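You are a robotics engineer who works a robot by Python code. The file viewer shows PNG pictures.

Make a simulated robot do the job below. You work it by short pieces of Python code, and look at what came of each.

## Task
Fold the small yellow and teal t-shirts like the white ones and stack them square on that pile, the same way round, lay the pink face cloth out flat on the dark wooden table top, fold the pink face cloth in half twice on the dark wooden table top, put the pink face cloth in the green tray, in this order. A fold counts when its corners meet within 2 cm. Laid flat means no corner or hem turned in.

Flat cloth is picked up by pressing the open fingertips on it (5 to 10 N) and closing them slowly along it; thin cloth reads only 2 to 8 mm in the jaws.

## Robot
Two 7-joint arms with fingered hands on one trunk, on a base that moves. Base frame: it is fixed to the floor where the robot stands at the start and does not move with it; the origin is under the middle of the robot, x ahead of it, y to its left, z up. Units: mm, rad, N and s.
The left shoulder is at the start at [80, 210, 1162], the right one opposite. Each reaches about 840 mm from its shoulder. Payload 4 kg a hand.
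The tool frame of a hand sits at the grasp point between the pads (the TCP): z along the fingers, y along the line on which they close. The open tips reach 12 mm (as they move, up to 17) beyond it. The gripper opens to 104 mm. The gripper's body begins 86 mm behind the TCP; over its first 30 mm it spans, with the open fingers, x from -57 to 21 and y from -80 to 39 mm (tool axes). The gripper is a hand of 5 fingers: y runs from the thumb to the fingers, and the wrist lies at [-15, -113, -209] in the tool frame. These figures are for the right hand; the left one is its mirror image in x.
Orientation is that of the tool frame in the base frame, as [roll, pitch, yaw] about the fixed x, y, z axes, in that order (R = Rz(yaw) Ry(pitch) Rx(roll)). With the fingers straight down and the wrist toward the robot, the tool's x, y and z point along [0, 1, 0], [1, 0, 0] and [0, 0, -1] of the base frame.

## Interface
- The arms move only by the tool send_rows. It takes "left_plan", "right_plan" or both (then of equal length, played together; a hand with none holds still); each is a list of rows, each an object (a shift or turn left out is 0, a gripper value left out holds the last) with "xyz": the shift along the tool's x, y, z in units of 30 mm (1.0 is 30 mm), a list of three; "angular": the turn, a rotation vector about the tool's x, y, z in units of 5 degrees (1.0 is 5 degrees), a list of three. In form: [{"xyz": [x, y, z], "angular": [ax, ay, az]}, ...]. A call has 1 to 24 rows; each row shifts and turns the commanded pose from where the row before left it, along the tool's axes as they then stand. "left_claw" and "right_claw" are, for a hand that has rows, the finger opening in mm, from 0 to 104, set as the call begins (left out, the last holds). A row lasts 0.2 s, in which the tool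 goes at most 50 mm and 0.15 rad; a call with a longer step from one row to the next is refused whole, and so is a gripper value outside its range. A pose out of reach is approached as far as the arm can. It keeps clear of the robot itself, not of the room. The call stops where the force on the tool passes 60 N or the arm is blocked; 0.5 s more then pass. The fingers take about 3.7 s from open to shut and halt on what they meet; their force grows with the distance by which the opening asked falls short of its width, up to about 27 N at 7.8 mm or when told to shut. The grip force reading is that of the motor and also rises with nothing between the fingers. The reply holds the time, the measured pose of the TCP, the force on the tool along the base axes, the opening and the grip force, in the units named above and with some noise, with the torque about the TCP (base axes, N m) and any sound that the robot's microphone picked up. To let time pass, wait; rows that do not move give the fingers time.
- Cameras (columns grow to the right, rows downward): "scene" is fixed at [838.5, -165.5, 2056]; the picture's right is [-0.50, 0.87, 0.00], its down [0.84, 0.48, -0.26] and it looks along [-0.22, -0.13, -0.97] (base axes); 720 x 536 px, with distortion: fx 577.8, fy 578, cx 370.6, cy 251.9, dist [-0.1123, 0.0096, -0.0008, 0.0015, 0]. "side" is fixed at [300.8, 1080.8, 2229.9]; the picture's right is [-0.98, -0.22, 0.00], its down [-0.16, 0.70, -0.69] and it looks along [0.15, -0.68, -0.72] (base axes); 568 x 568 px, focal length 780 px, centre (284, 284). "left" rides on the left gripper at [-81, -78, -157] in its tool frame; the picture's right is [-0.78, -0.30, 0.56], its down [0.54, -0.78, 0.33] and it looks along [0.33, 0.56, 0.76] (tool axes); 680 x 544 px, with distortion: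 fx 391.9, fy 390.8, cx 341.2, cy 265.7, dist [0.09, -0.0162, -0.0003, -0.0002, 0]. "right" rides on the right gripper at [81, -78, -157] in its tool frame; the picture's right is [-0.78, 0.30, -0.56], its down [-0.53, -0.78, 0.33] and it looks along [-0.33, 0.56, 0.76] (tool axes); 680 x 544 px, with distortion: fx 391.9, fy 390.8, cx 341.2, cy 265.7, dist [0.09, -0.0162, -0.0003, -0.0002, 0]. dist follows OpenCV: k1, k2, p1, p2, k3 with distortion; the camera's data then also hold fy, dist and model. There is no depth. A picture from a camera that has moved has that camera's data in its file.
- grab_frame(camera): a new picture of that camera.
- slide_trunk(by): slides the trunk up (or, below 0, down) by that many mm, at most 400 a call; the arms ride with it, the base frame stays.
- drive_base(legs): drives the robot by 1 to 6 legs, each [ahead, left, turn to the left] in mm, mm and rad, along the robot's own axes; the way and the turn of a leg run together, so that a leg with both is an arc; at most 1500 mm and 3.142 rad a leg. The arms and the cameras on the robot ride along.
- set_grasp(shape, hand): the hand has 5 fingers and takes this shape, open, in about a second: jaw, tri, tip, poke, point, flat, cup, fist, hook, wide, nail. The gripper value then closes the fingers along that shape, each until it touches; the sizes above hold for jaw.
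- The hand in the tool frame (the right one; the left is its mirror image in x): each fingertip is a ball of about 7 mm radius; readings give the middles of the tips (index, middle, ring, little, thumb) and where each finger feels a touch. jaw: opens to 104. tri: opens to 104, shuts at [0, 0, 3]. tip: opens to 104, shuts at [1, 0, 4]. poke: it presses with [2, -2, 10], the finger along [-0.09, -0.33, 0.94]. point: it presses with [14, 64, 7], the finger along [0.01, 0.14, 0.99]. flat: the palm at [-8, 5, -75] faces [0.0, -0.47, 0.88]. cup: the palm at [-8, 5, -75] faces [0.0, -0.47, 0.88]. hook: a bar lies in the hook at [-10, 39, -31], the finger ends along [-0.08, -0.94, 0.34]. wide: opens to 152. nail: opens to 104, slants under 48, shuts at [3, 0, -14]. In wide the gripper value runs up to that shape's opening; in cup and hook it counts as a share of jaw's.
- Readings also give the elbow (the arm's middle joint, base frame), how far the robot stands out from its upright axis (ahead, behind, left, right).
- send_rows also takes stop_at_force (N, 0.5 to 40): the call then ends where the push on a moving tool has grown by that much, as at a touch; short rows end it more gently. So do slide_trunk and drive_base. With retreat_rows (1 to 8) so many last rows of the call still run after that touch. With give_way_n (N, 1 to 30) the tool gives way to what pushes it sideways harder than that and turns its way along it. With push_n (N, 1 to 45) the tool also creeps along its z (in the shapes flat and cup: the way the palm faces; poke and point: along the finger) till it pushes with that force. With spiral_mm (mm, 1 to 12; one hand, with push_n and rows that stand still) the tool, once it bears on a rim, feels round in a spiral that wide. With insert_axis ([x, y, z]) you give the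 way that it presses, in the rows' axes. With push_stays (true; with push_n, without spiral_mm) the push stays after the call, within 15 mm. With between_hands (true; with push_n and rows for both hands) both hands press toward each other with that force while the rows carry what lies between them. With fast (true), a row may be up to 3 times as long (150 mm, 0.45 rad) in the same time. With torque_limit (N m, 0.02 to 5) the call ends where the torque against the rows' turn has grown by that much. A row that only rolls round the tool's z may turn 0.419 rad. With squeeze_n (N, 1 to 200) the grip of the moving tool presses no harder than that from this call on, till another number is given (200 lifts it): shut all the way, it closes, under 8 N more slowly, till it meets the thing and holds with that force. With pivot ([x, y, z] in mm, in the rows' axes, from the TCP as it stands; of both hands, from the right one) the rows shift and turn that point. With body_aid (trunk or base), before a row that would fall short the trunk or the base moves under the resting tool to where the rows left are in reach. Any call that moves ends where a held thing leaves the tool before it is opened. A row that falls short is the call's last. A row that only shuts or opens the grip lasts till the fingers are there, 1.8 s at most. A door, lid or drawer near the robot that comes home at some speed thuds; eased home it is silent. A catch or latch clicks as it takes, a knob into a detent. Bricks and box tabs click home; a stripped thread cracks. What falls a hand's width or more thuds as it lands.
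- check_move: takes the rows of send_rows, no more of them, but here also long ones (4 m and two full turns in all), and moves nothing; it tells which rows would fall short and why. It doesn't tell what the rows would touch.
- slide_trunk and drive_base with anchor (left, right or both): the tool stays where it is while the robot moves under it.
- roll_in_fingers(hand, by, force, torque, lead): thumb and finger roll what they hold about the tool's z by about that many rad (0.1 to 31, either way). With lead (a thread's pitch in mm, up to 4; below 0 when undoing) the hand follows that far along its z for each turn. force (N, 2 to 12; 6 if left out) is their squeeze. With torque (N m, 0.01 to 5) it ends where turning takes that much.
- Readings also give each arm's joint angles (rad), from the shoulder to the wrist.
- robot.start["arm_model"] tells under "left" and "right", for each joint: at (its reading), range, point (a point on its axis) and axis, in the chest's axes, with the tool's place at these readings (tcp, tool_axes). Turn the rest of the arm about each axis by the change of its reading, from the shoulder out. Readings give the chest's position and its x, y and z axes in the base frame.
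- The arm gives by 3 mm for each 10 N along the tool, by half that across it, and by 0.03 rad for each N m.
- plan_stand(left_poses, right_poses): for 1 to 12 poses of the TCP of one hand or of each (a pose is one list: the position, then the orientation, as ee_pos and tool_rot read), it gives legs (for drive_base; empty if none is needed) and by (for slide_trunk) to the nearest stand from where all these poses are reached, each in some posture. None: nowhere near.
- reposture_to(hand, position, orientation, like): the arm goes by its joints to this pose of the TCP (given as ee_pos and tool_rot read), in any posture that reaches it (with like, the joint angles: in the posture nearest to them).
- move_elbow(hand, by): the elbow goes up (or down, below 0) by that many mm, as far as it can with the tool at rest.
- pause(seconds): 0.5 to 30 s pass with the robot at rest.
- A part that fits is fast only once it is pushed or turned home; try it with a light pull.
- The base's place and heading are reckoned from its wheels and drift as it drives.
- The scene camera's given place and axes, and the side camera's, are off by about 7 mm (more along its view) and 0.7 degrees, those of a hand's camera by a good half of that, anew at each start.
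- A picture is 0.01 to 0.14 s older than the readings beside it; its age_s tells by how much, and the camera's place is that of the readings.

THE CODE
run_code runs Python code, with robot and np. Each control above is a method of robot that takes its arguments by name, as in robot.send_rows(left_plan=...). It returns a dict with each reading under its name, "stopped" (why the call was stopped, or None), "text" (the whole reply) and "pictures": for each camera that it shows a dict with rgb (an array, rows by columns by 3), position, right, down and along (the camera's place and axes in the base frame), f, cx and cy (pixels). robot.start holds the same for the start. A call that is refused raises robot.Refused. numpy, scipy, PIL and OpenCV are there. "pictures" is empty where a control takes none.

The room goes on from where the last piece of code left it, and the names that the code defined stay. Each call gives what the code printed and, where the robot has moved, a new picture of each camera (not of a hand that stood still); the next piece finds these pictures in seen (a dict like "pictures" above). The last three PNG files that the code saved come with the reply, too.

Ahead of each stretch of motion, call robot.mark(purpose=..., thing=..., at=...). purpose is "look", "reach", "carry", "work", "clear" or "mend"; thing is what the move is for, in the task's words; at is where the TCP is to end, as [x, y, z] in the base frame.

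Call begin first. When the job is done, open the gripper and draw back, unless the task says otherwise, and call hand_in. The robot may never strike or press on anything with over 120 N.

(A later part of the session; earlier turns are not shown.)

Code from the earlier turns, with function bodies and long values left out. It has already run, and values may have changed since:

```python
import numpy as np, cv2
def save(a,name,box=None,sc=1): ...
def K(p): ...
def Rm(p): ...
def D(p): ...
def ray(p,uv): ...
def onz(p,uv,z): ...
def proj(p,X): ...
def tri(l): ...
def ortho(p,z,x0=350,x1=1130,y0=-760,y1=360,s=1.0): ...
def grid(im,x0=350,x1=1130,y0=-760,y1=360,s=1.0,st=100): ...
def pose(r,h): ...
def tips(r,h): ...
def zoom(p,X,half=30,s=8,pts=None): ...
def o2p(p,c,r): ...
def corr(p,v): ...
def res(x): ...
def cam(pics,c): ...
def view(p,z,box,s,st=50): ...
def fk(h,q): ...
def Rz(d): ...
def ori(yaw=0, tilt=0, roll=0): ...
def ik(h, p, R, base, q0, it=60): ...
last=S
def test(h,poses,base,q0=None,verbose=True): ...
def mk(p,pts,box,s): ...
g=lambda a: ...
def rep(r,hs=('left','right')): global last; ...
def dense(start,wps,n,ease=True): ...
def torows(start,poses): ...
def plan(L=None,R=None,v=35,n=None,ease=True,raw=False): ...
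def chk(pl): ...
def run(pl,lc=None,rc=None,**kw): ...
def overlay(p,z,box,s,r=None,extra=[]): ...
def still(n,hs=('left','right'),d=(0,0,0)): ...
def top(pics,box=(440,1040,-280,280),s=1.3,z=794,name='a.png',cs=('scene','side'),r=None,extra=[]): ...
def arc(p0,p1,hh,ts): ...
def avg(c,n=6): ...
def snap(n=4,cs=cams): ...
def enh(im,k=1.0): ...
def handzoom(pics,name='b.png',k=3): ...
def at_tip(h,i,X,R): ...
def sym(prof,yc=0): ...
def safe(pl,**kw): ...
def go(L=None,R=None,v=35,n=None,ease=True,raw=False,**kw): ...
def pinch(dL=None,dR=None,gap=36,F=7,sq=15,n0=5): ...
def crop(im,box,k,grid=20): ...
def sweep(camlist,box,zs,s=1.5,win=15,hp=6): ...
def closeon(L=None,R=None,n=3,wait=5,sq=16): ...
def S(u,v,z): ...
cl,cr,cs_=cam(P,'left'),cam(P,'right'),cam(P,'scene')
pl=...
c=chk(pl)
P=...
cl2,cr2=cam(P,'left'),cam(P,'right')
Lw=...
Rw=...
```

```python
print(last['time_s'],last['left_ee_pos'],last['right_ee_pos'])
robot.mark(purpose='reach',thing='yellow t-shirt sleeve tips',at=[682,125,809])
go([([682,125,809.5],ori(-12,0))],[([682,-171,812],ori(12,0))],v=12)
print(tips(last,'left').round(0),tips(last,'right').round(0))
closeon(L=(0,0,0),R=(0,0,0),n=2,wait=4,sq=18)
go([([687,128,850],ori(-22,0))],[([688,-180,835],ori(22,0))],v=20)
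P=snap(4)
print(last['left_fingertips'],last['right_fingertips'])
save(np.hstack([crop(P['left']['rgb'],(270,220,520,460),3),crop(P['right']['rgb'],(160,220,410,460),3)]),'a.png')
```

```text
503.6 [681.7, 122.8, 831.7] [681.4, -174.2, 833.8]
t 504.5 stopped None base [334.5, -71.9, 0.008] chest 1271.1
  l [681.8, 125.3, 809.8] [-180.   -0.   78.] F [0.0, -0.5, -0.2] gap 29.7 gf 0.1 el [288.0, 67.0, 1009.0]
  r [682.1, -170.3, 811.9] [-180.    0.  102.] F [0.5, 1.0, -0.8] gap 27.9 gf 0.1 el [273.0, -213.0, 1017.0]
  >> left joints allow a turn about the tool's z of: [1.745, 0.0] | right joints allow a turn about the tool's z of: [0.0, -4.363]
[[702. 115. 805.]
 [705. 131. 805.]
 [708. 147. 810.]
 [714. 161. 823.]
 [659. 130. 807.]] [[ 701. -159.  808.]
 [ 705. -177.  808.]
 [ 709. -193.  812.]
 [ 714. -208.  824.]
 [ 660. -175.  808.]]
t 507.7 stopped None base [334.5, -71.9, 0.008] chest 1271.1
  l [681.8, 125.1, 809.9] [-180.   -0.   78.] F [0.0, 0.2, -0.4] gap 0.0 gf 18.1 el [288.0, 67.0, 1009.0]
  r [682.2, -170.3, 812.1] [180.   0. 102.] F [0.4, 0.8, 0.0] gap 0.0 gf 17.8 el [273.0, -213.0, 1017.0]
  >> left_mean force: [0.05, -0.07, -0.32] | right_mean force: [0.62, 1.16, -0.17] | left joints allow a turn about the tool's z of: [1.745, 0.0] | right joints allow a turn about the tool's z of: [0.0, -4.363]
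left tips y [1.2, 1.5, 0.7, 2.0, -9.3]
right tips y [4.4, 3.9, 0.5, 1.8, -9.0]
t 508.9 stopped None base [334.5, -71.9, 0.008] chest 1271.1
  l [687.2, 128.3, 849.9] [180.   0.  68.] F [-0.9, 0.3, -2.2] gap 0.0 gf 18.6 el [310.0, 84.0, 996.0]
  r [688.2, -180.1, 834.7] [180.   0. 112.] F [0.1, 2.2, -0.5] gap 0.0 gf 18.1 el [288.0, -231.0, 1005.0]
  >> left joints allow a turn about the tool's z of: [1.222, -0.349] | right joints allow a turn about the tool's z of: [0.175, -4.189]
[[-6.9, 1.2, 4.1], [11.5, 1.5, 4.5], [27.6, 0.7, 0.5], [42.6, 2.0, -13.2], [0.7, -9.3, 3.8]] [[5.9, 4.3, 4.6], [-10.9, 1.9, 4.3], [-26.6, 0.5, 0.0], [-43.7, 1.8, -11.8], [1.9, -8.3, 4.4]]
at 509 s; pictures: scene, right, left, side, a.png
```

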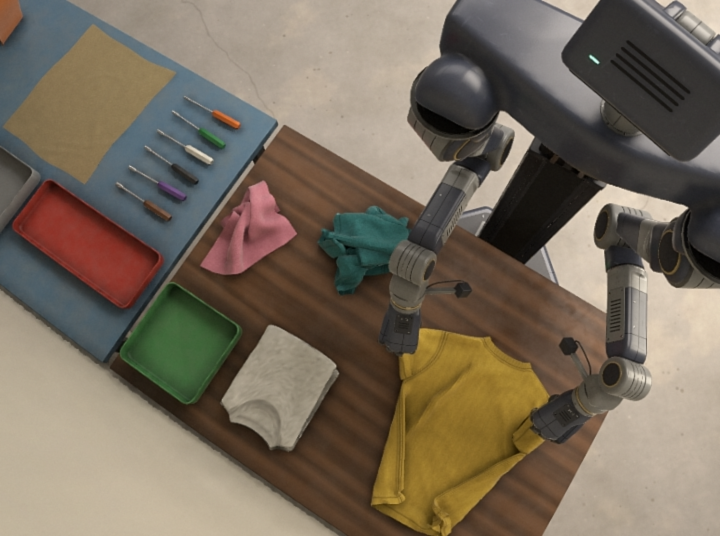

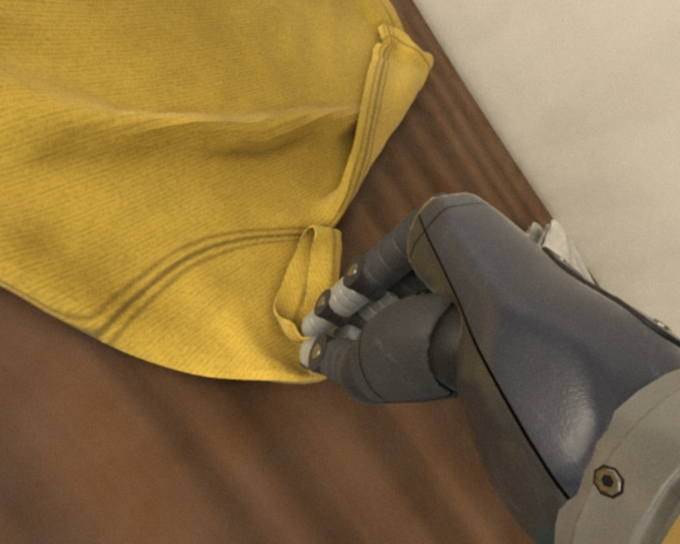

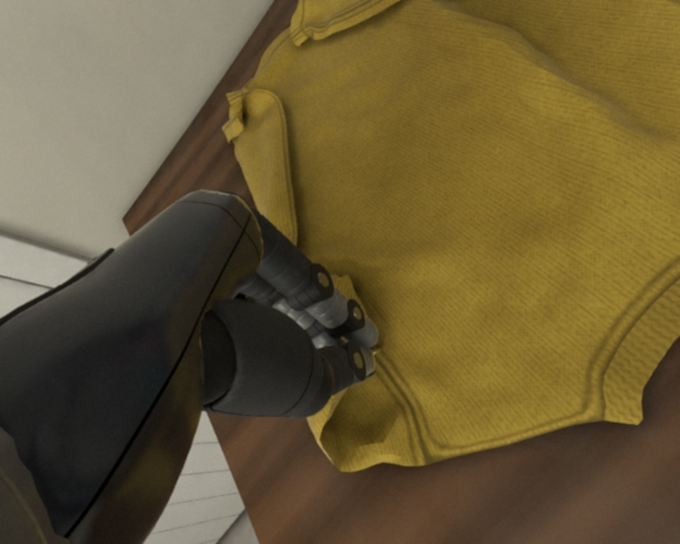

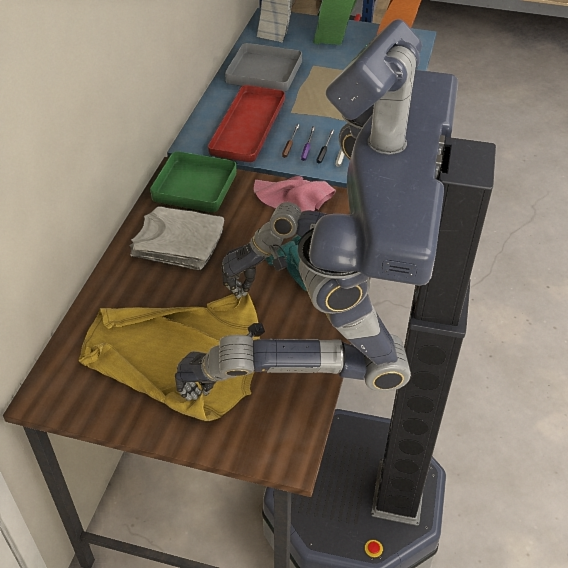

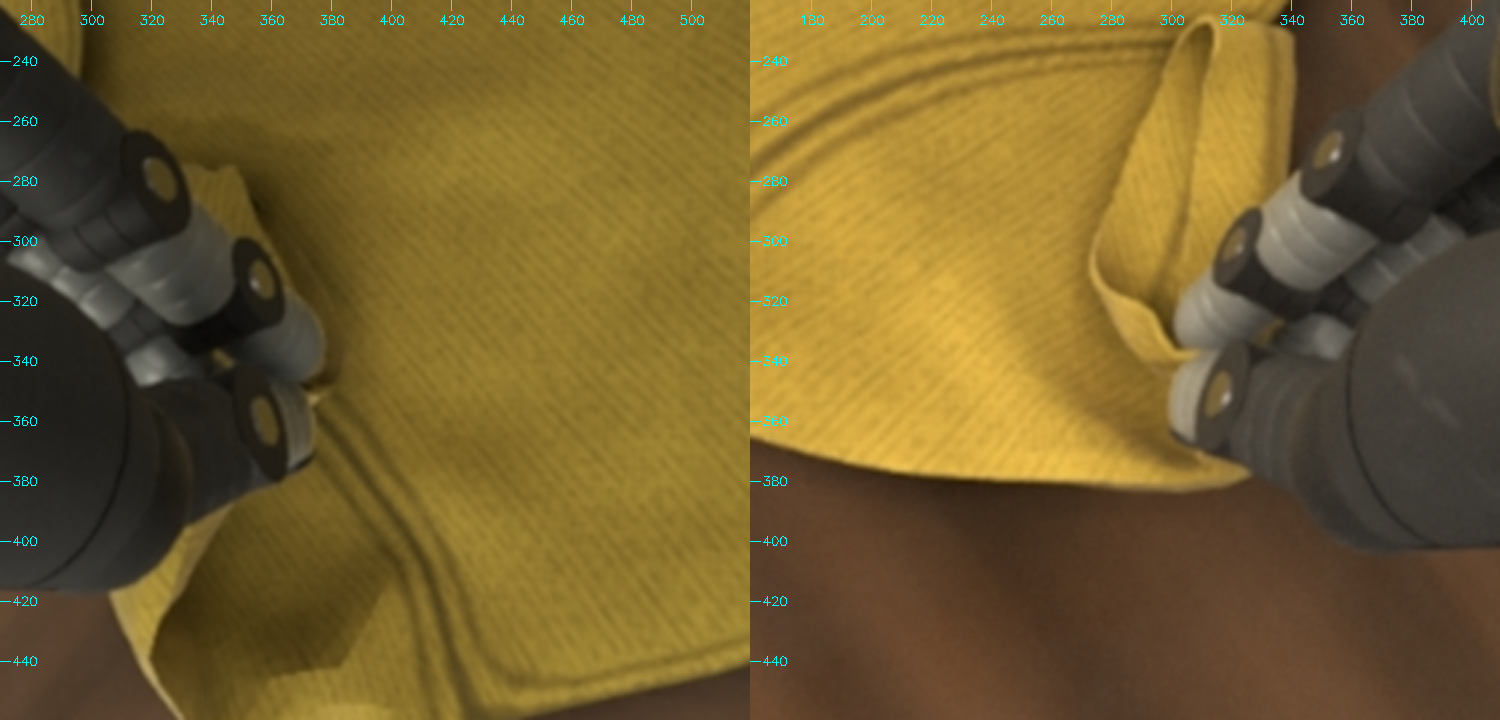

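```python
robot.mark(purpose='work',thing='yellow t-shirt, fold the left side in',at=[700,-27,824])
Lw=[([692,122,890],ori(-32,0)),([697,90,918],ori(-42,0)),([700,35,905],ori(-48,0)),([700,-15,852],ori(-48,0)),([700,-27,824],ori(-48,0))]
Rw=[([692,-186,838],ori(28,0)),([696,-192,840],ori(34,0)),([698,-198,840],ori(40,0)),([698,-200,840],ori(44,0)),([698,-200,840],ori(45,0))]
go(Lw,Rw,v=22)
P=snap(4)
top(P,box=(540,1060,-250,270),s=1.5,z=802,r=last)
top(P,box=(560,860,-130,170),s=2.5,z=802,r=last,cs=('left','right'),name='b.png')
```

```text
t 512.9 stopped None base [334.5, -71.9, 0.008] chest 1271.1
  l [699.6, -27.7, 823.8] [-180.    0.   42.] F [-1.3, -0.2, 0.8] gap 0.0 gf 18.1 el [347.0, 134.0, 979.0]
  r [698.1, -200.1, 839.7] [180.  -0. 135.] F [1.9, 0.0, 0.1] gap 0.0 gf 18.0 el [337.0, -252.0, 984.0]
  >> left joints allow a turn about the tool's z of: [3.491, -1.92] | right joints allow a turn about the tool's z of: [0.873, -3.665]
at 513 s; pictures: scene, right, left, side, a.png, b.png
```

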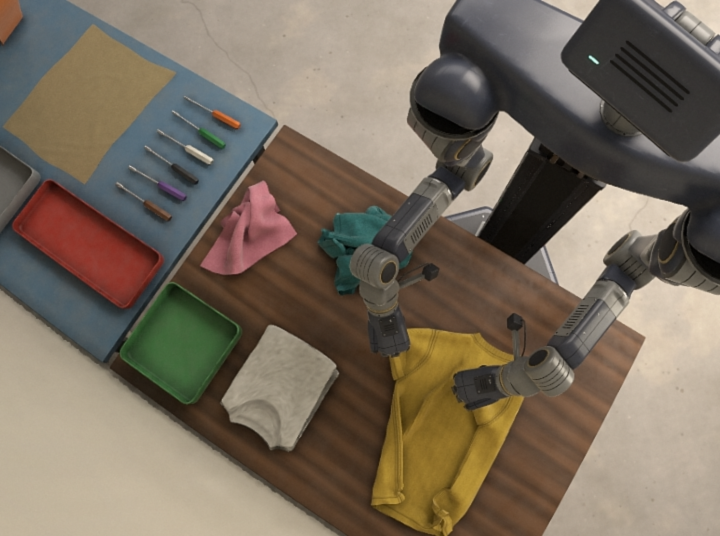

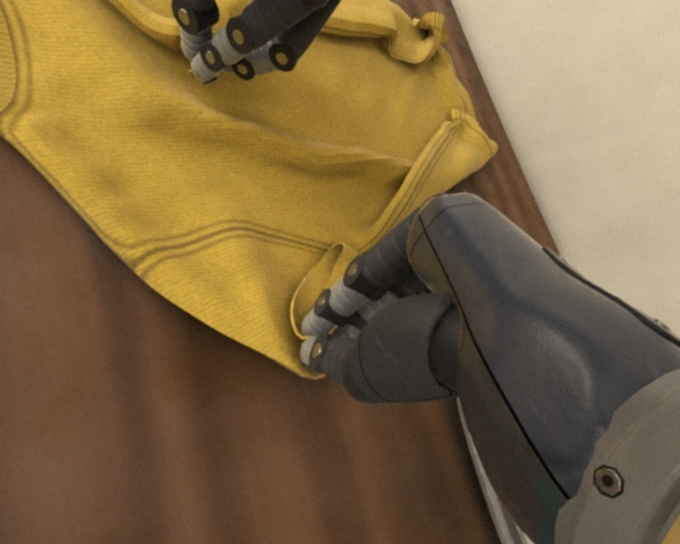

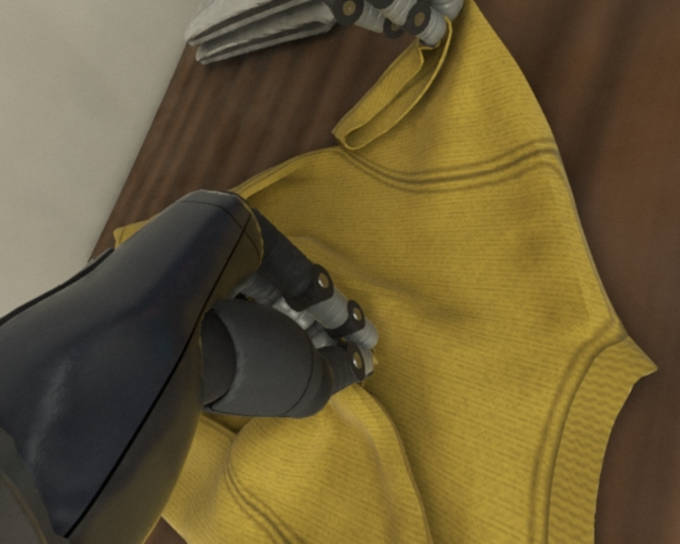

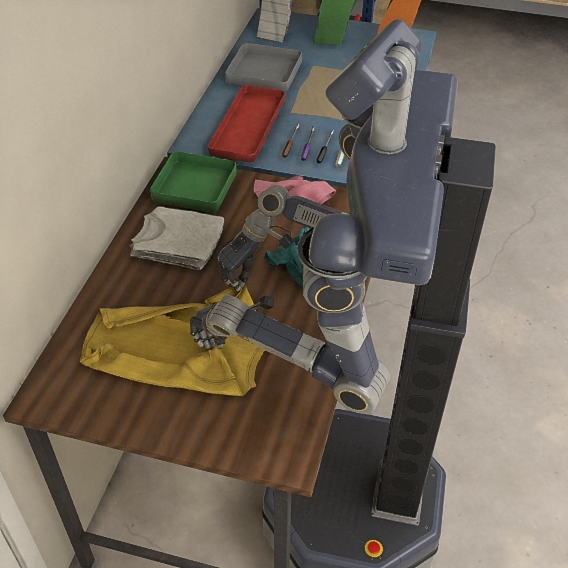

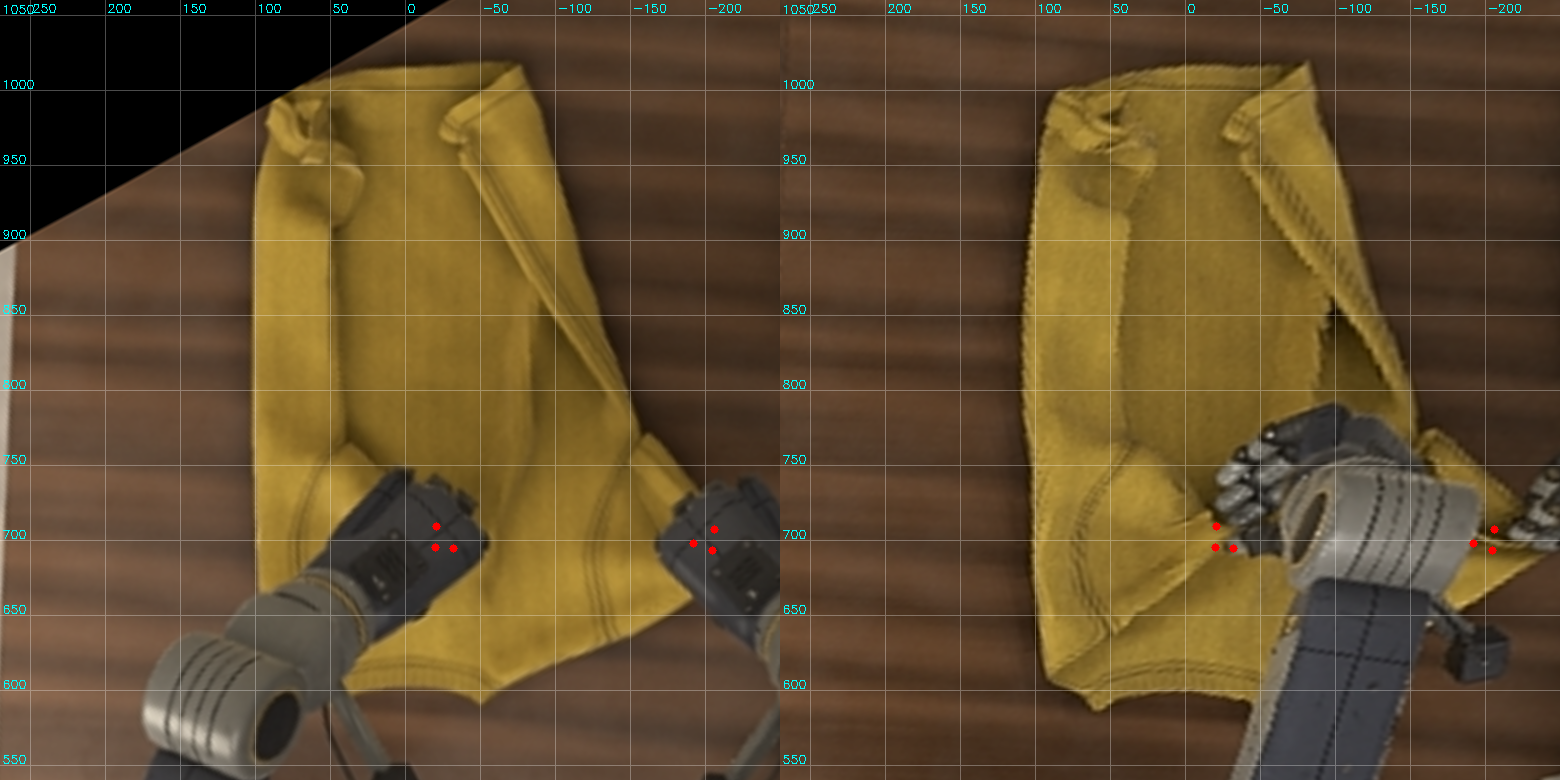

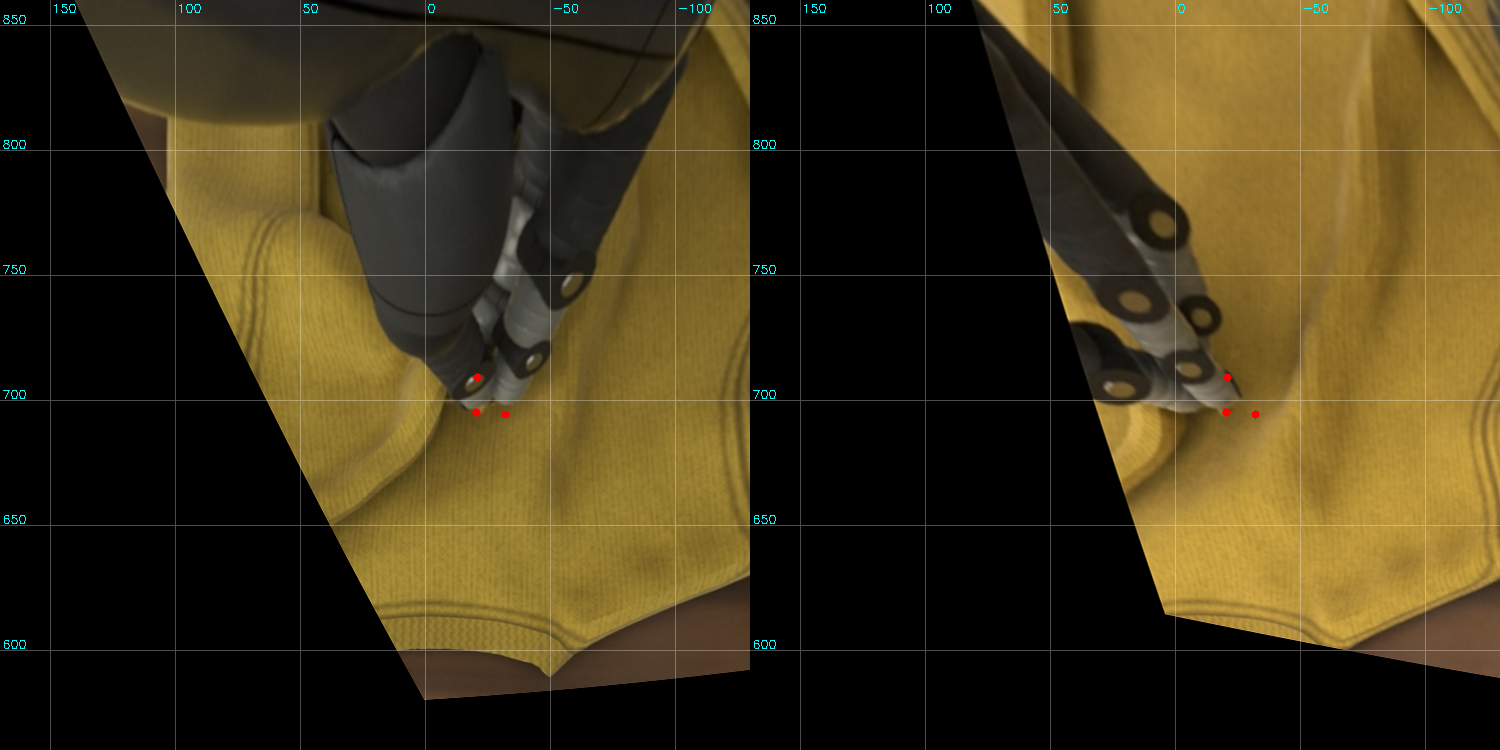

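```python
robot.mark(purpose='work',thing='yellow t-shirt, fold the left side in',at=[702,-48,815])
go([([701,-42,824],ori(-46,0)),([702,-49,815],ori(-44,0))],None,v=10)
P=snap(4)
top(P,box=(540,1060,-250,270),s=1.5,z=802,r=last)
```

```text
t 513.9 stopped None base [334.5, -71.9, 0.008] chest 1271.1
  l [702.6, -49.0, 815.5] [-180.   -0.   46.] F [0.1, 0.9, 1.1] gap 0.0 gf 17.8 el [349.0, 138.0, 978.0]
  >> left joints allow a turn about the tool's z of: [3.491, -1.92]
at 514 s; pictures: scene, left, side, a.png
```

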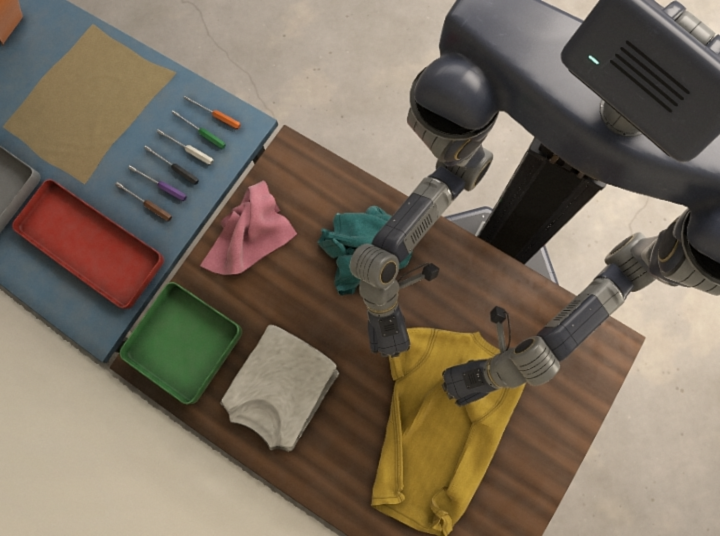

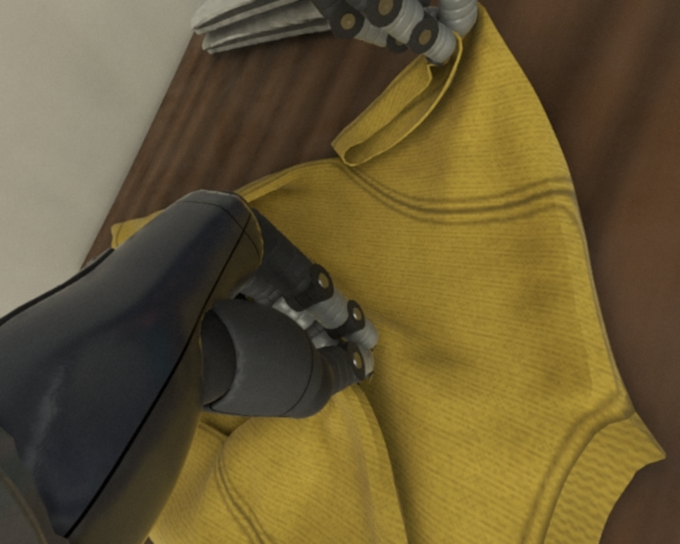

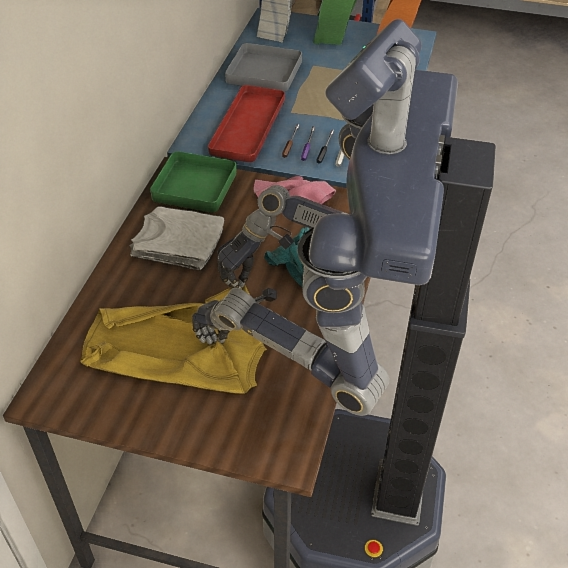

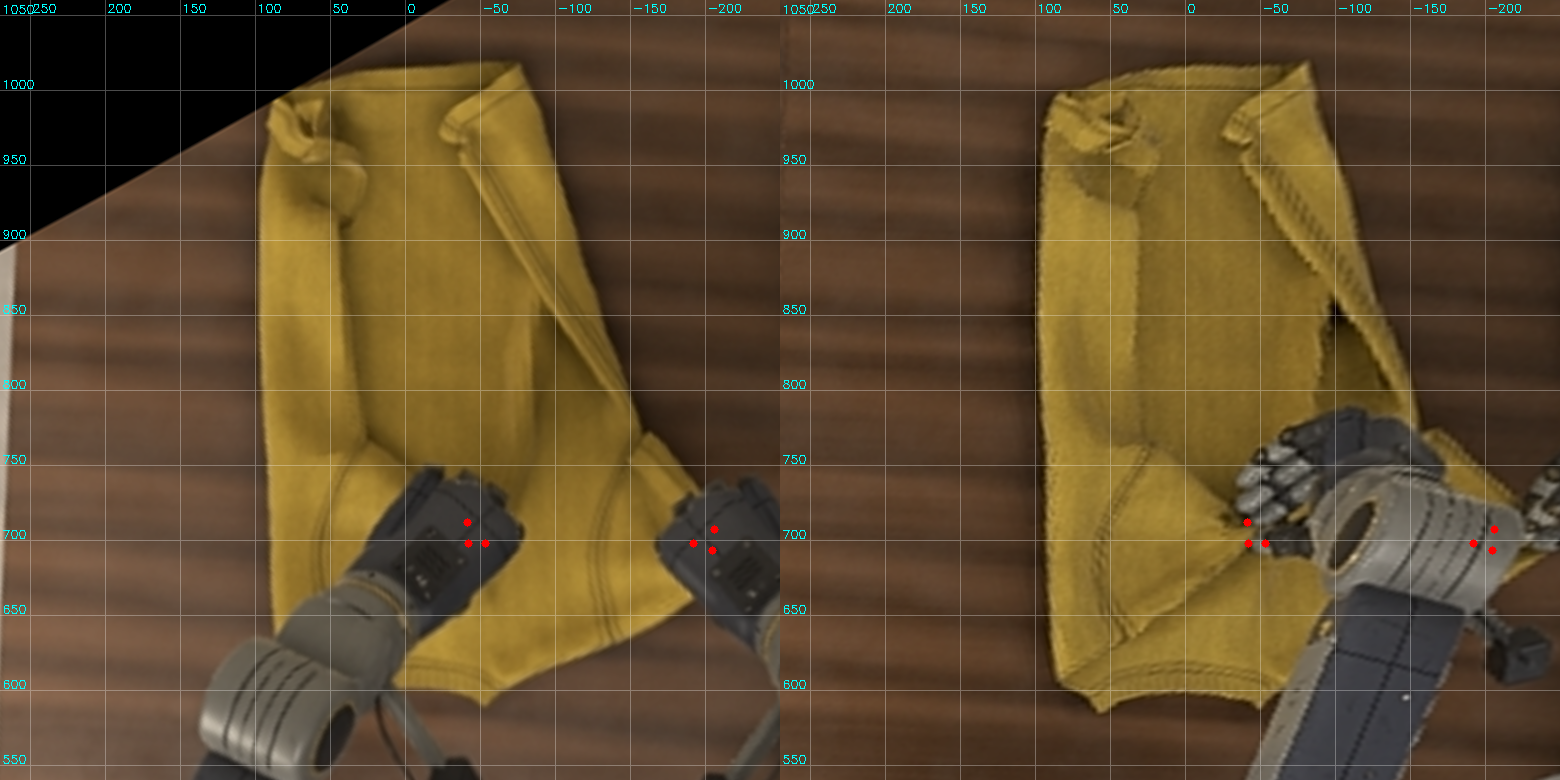

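```python
robot.mark(purpose='clear',thing='yellow t-shirt left sleeve',at=[900,140,900])
pL,RL=pose(last,'left')
run(still(4,('left',)),lc=38)
robot.mark(purpose='work',thing='yellow t-shirt, fold the right side in',at=[705,48,822])
Lw=[(pL+[0,5,45],None),([760,50,895],ori(-46,3)),([830,120,900],ori(-48,6)),([890,150,900],ori(-50,8)),([915,150,900],ori(-50,8)),([920,150,900],ori(-50,8))]
Rw=[([698,-200,845],ori(45,0)),([700,-170,895],ori(45,0)),([703,-110,925],ori(45,0)),([705,-40,915],ori(45,0)),([705,20,865],ori(45,0)),([705,44,825],ori(45,0))]
go(Lw,Rw,v=28)
P=snap(4)
top(P,box=(540,1060,-200,200),s=1.7,z=804,r=last)
```

```text
t 515.6 stopped None base [334.5, -71.9, 0.008] chest 1271.1
  l [702.7, -49.0, 815.8] [-180.   -0.   46.] F [-0.4, 0.8, 0.3] gap 37.8 gf 0.1 el [349.0, 138.0, 978.0]
  >> left_mean force: [-0.36, 0.91, 0.44] | right_mean force: [2.68, 0.78, 1.03] | left joints allow a turn about the tool's z of: [3.491, -1.92]
t 520.1 stopped None base [334.5, -71.9, 0.008] chest 1270.9
  l [920.3, 151.5, 898.2] [172.   0.  40.] F [-0.6, -0.2, -1.1] gap 37.8 gf 0.0 el [555.0, 208.0, 1013.0]
  r [704.1, 44.1, 823.9] [-180.    0.  135.] F [0.4, 0.1, 0.4] gap 0.0 gf 17.9 el [463.0, -287.0, 974.0]
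  >> left joints allow a turn about the tool's z of: [1.222, -3.491] | right joints allow a turn about the tool's z of: [2.793, -3.142]
at 520 s; pictures: scene, right, left, side, a.png
```

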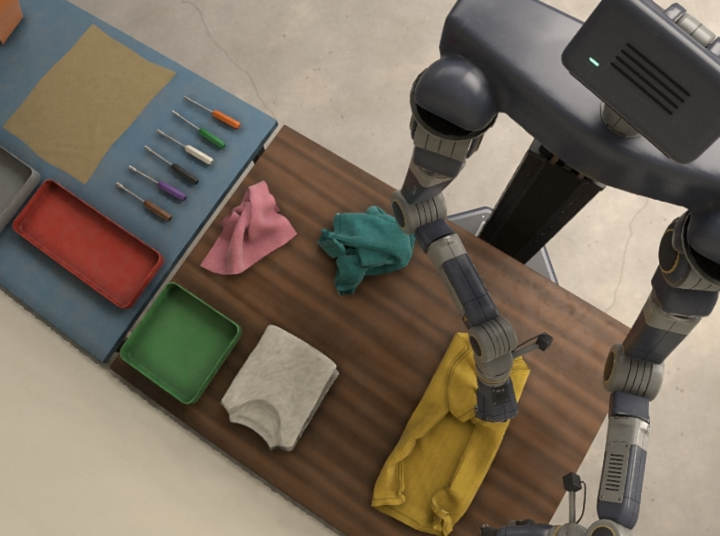

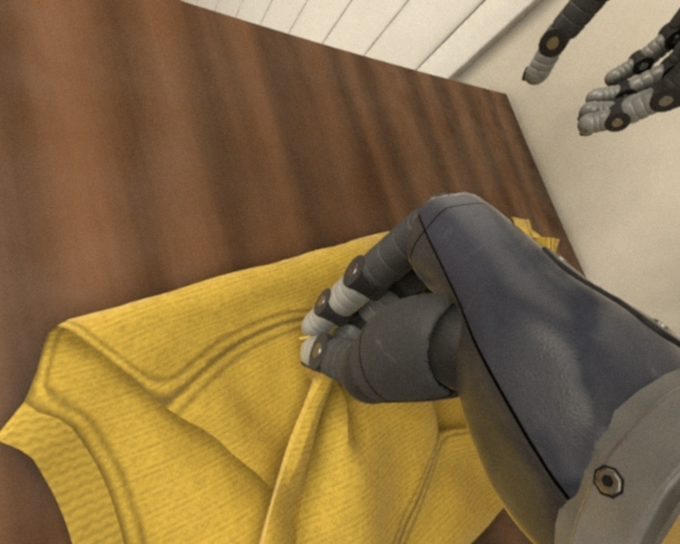

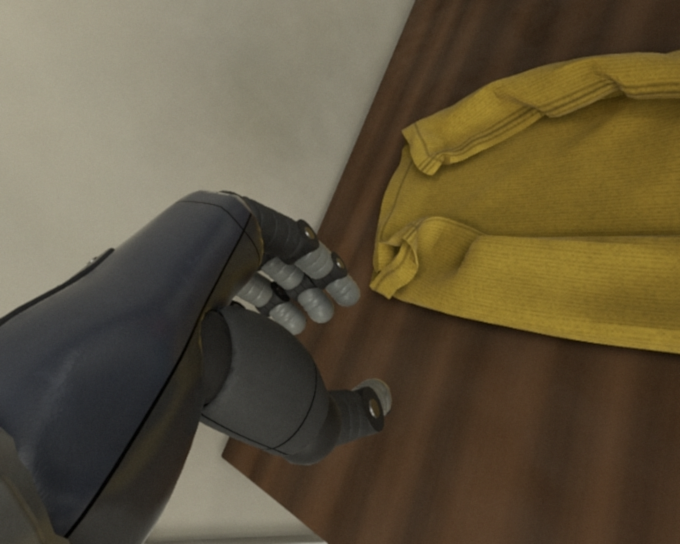

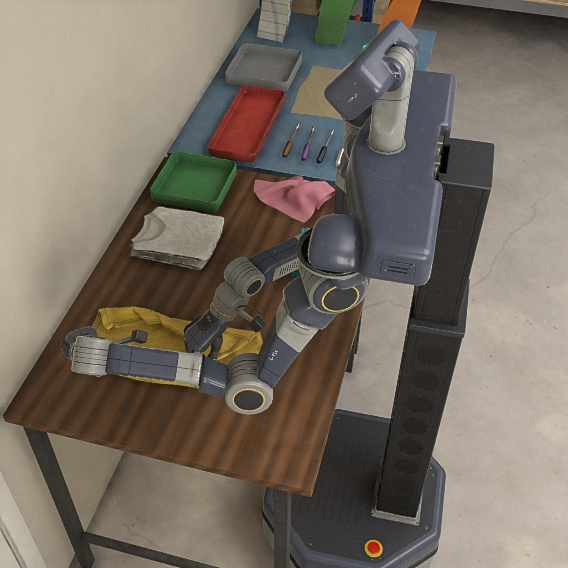

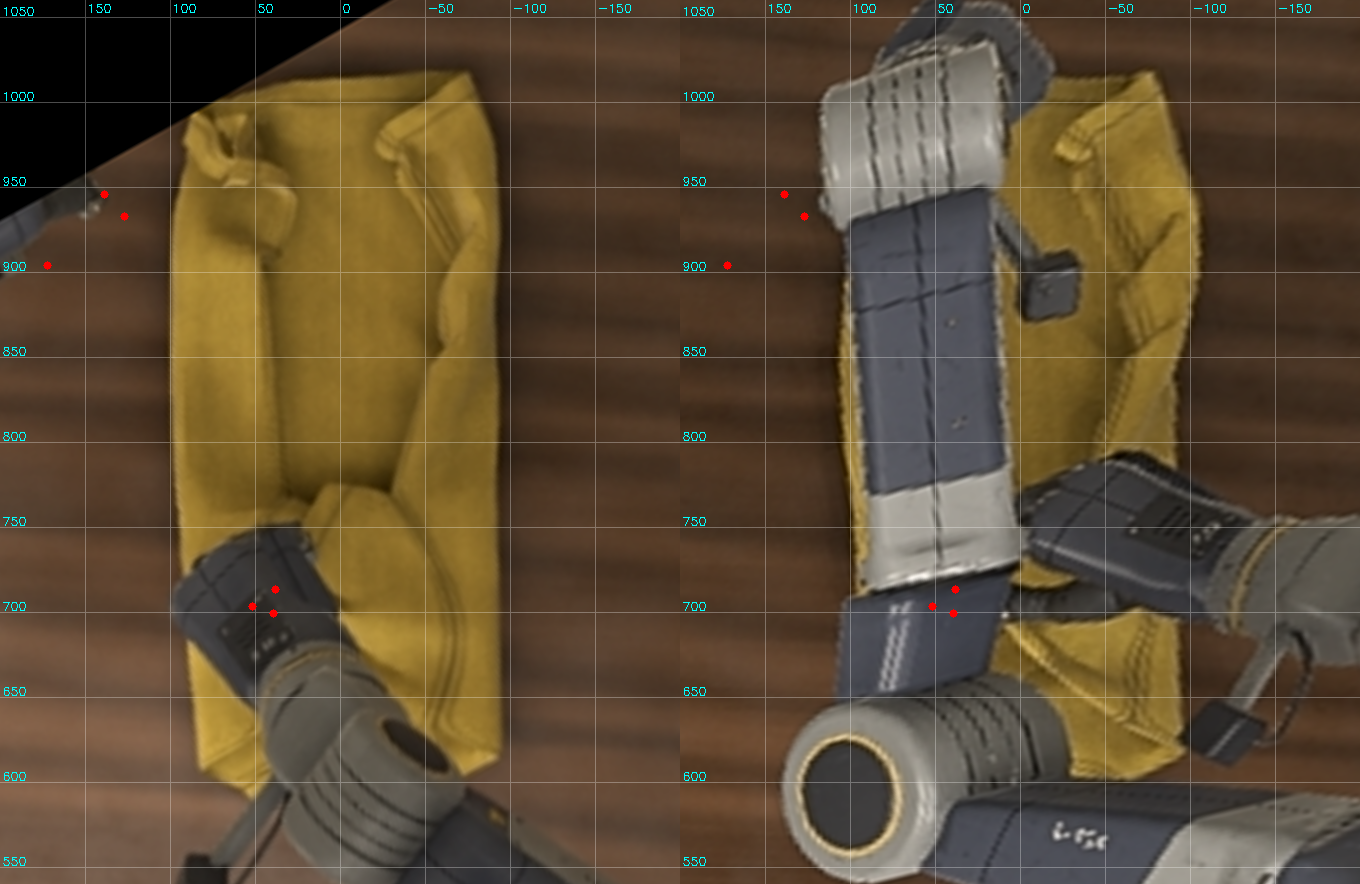

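```python
robot.mark(purpose='work',thing='yellow t-shirt, fold the right side in',at=[705,60,819])
go(None,[([705,55,825],ori(45,0)),([705,61,819],ori(45,0))],v=10)
robot.mark(purpose='clear',thing='yellow t-shirt right sleeve',at=[920,-130,900])
run(still(4,('right',)),rc=38)
pR,RR=pose(last,'right')
go(None,[(pR+[0,-5,45],None),([780,-30,900],ori(46,4)),([920,-135,900],ori(50,8))],v=35)
P=snap(5)
top(P,box=(540,1060,-200,200),s=1.7,z=804,r=last)
save(np.hstack([crop(P['left']['rgb'],(350,100,520,320),4),crop(P['right']['rgb'],(160,100,330,320),4)]),'b.png')
```

```text
t 520.8 stopped None base [334.5, -71.9, 0.008] chest 1270.9
  r [705.3, 61.4, 819.3] [-180.    0.  135.] F [2.3, -1.1, 0.6] gap 0.0 gf 18.1 el [479.0, -282.0, 976.0]
  >> right joints allow a turn about the tool's z of: [1.571, -2.618]
t 522.6 stopped None base [334.5, -71.9, 0.008] chest 1270.9
  r [705.1, 61.2, 819.5] [-180.    0.  135.] F [2.5, -0.4, 1.6] gap 37.8 gf 0.1 el [478.0, -282.0, 976.0]
  >> left_mean force: [-0.23, -0.1, -1.04] | right_mean force: [2.54, -0.59, 1.17] | right joints allow a turn about the tool's z of: [1.571, -2.618]
t 526.2 stopped None base [334.5, -71.9, 0.008] chest 1270.5
  r [920.1, -135.9, 900.2] [172.  -0. 140.] F [0.0, 0.8, -0.8] gap 37.8 gf 0.1 el [558.0, -328.0, 1008.0]
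  >> right joints allow a turn about the tool's z of: [3.142, -1.396]
at 526 s; pictures: scene, right, side, a.png, b.png
```

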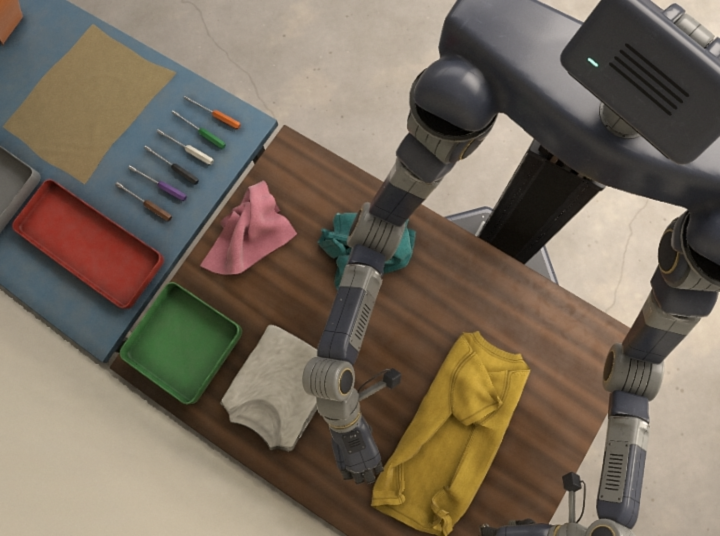

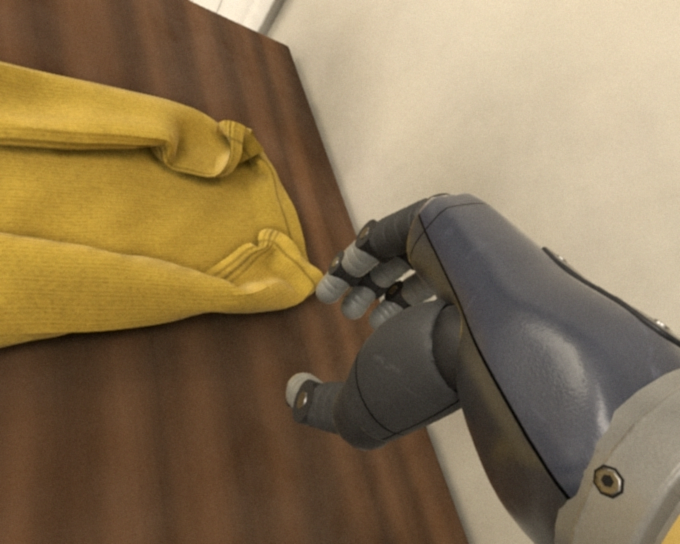

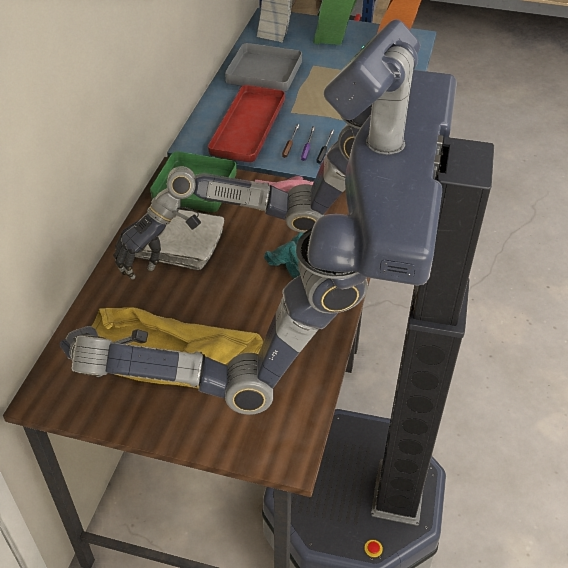

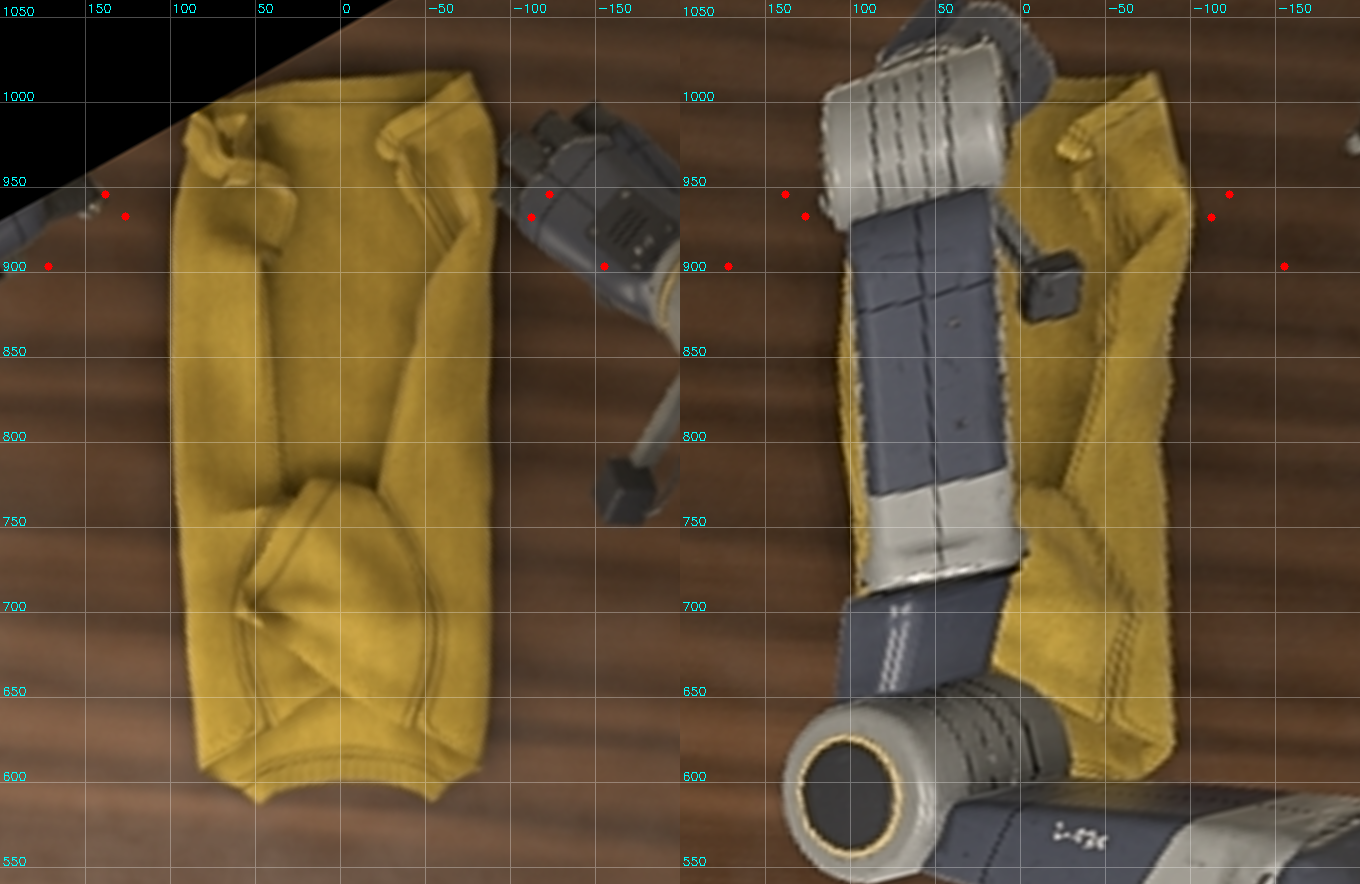

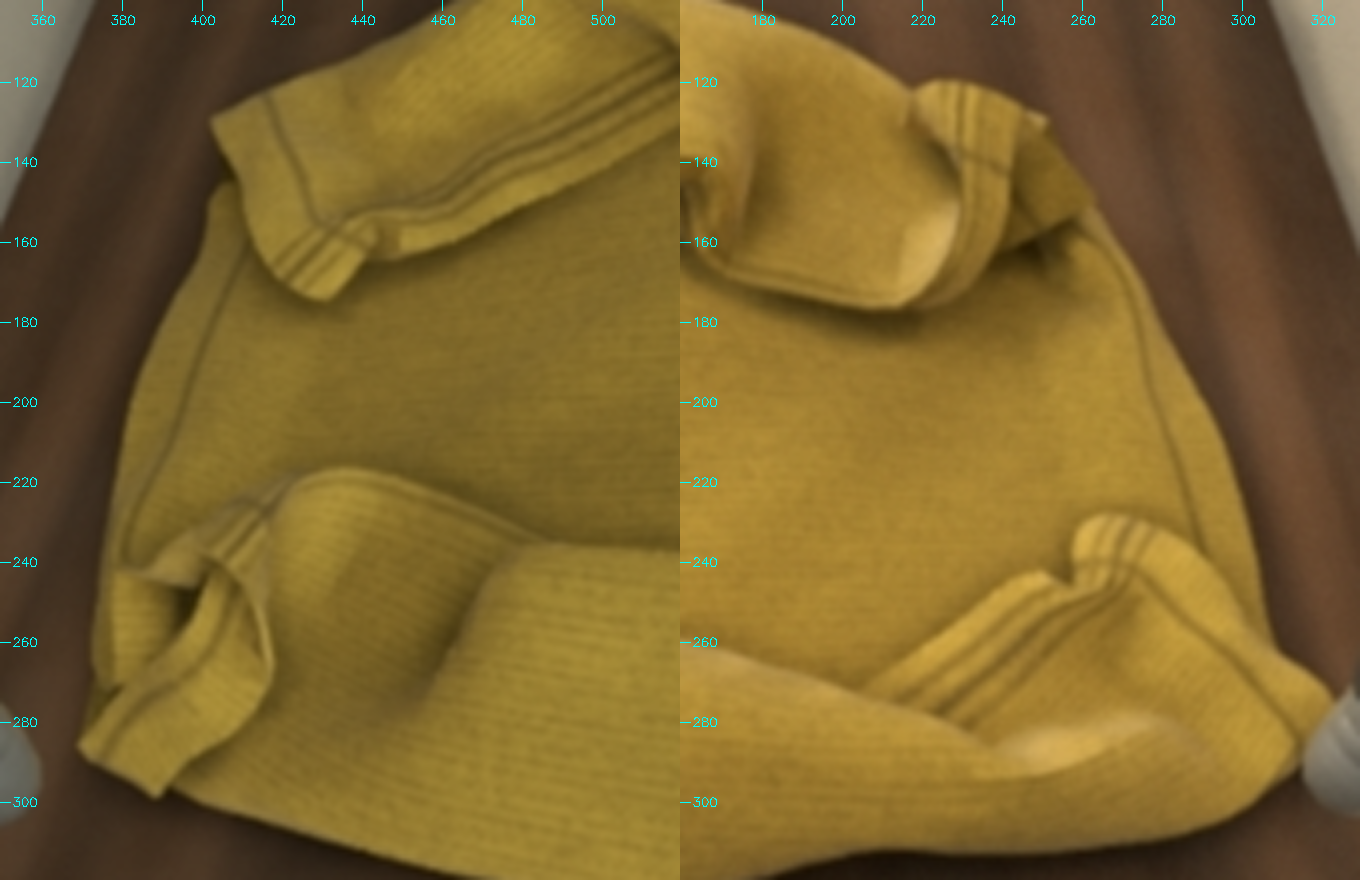

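```python
cl,cr,cs_=cam(P,'left'),cam(P,'right'),cam(P,'scene')
print('L seam end',tri([(cl,(404,240)),(cr,(229,119))]))
print('L cross',tri([(cl,(414,229)),(cr,(232,138))]))
print('L bend',tri([(cl,(432,217)),(cr,(213,176))]))
print('L front hem corner',tri([(cl,(369,286)),(cr,(251,130))]))
print('L front hem b',tri([(cl,(417,262)),(cr,(217,124))]))
print('R cross',tri([(cl,(433,158)),(cr,(269,240))]))
print('R seam end',tri([(cl,(423,171)),(cr,(271,228))]))
print('R seam kink',tri([(cl,(446,153)),(cr,(258,250))]))
print('R fold corner',tri([(cl,(402,130)),(cr,(322,276))]))
box=(890,1030,-100,110)
save(np.hstack([overlay(c,812,box,3.6,None,[]) for c in (cl,cr)]),'a.png')
save(crop(P['scene']['rgb'],(365,455,475,536),12,10),'b.png')
```

```text
L seam end (array([953.3,  62.9, 836.4]), [1.4, 1.4])
L cross (array([954. ,  49.9, 829.7]), [0.5, 0.5])
L bend (array([947.9,  29.5, 809.4]), [7.2, 7.2])
L front hem corner (array([996.6,  89.1, 804.6]), [1.4, 1.4])
L front hem b (array([950.9,  71.4, 819.4]), [0.2, 0.2])
R cross (array([972.9, -31.2, 809. ]), [0.8, 0.8])
R seam end (array([979.1, -19.4, 808.2]), [0.8, 0.8])
R seam kink (array([963.7, -37.7, 804.8]), [1.6, 1.6])
R fold corner (array([1014. ,  -67.4,  811.3]), [2.1, 2.1])
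at 526 s; pictures: a.png, b.png
```

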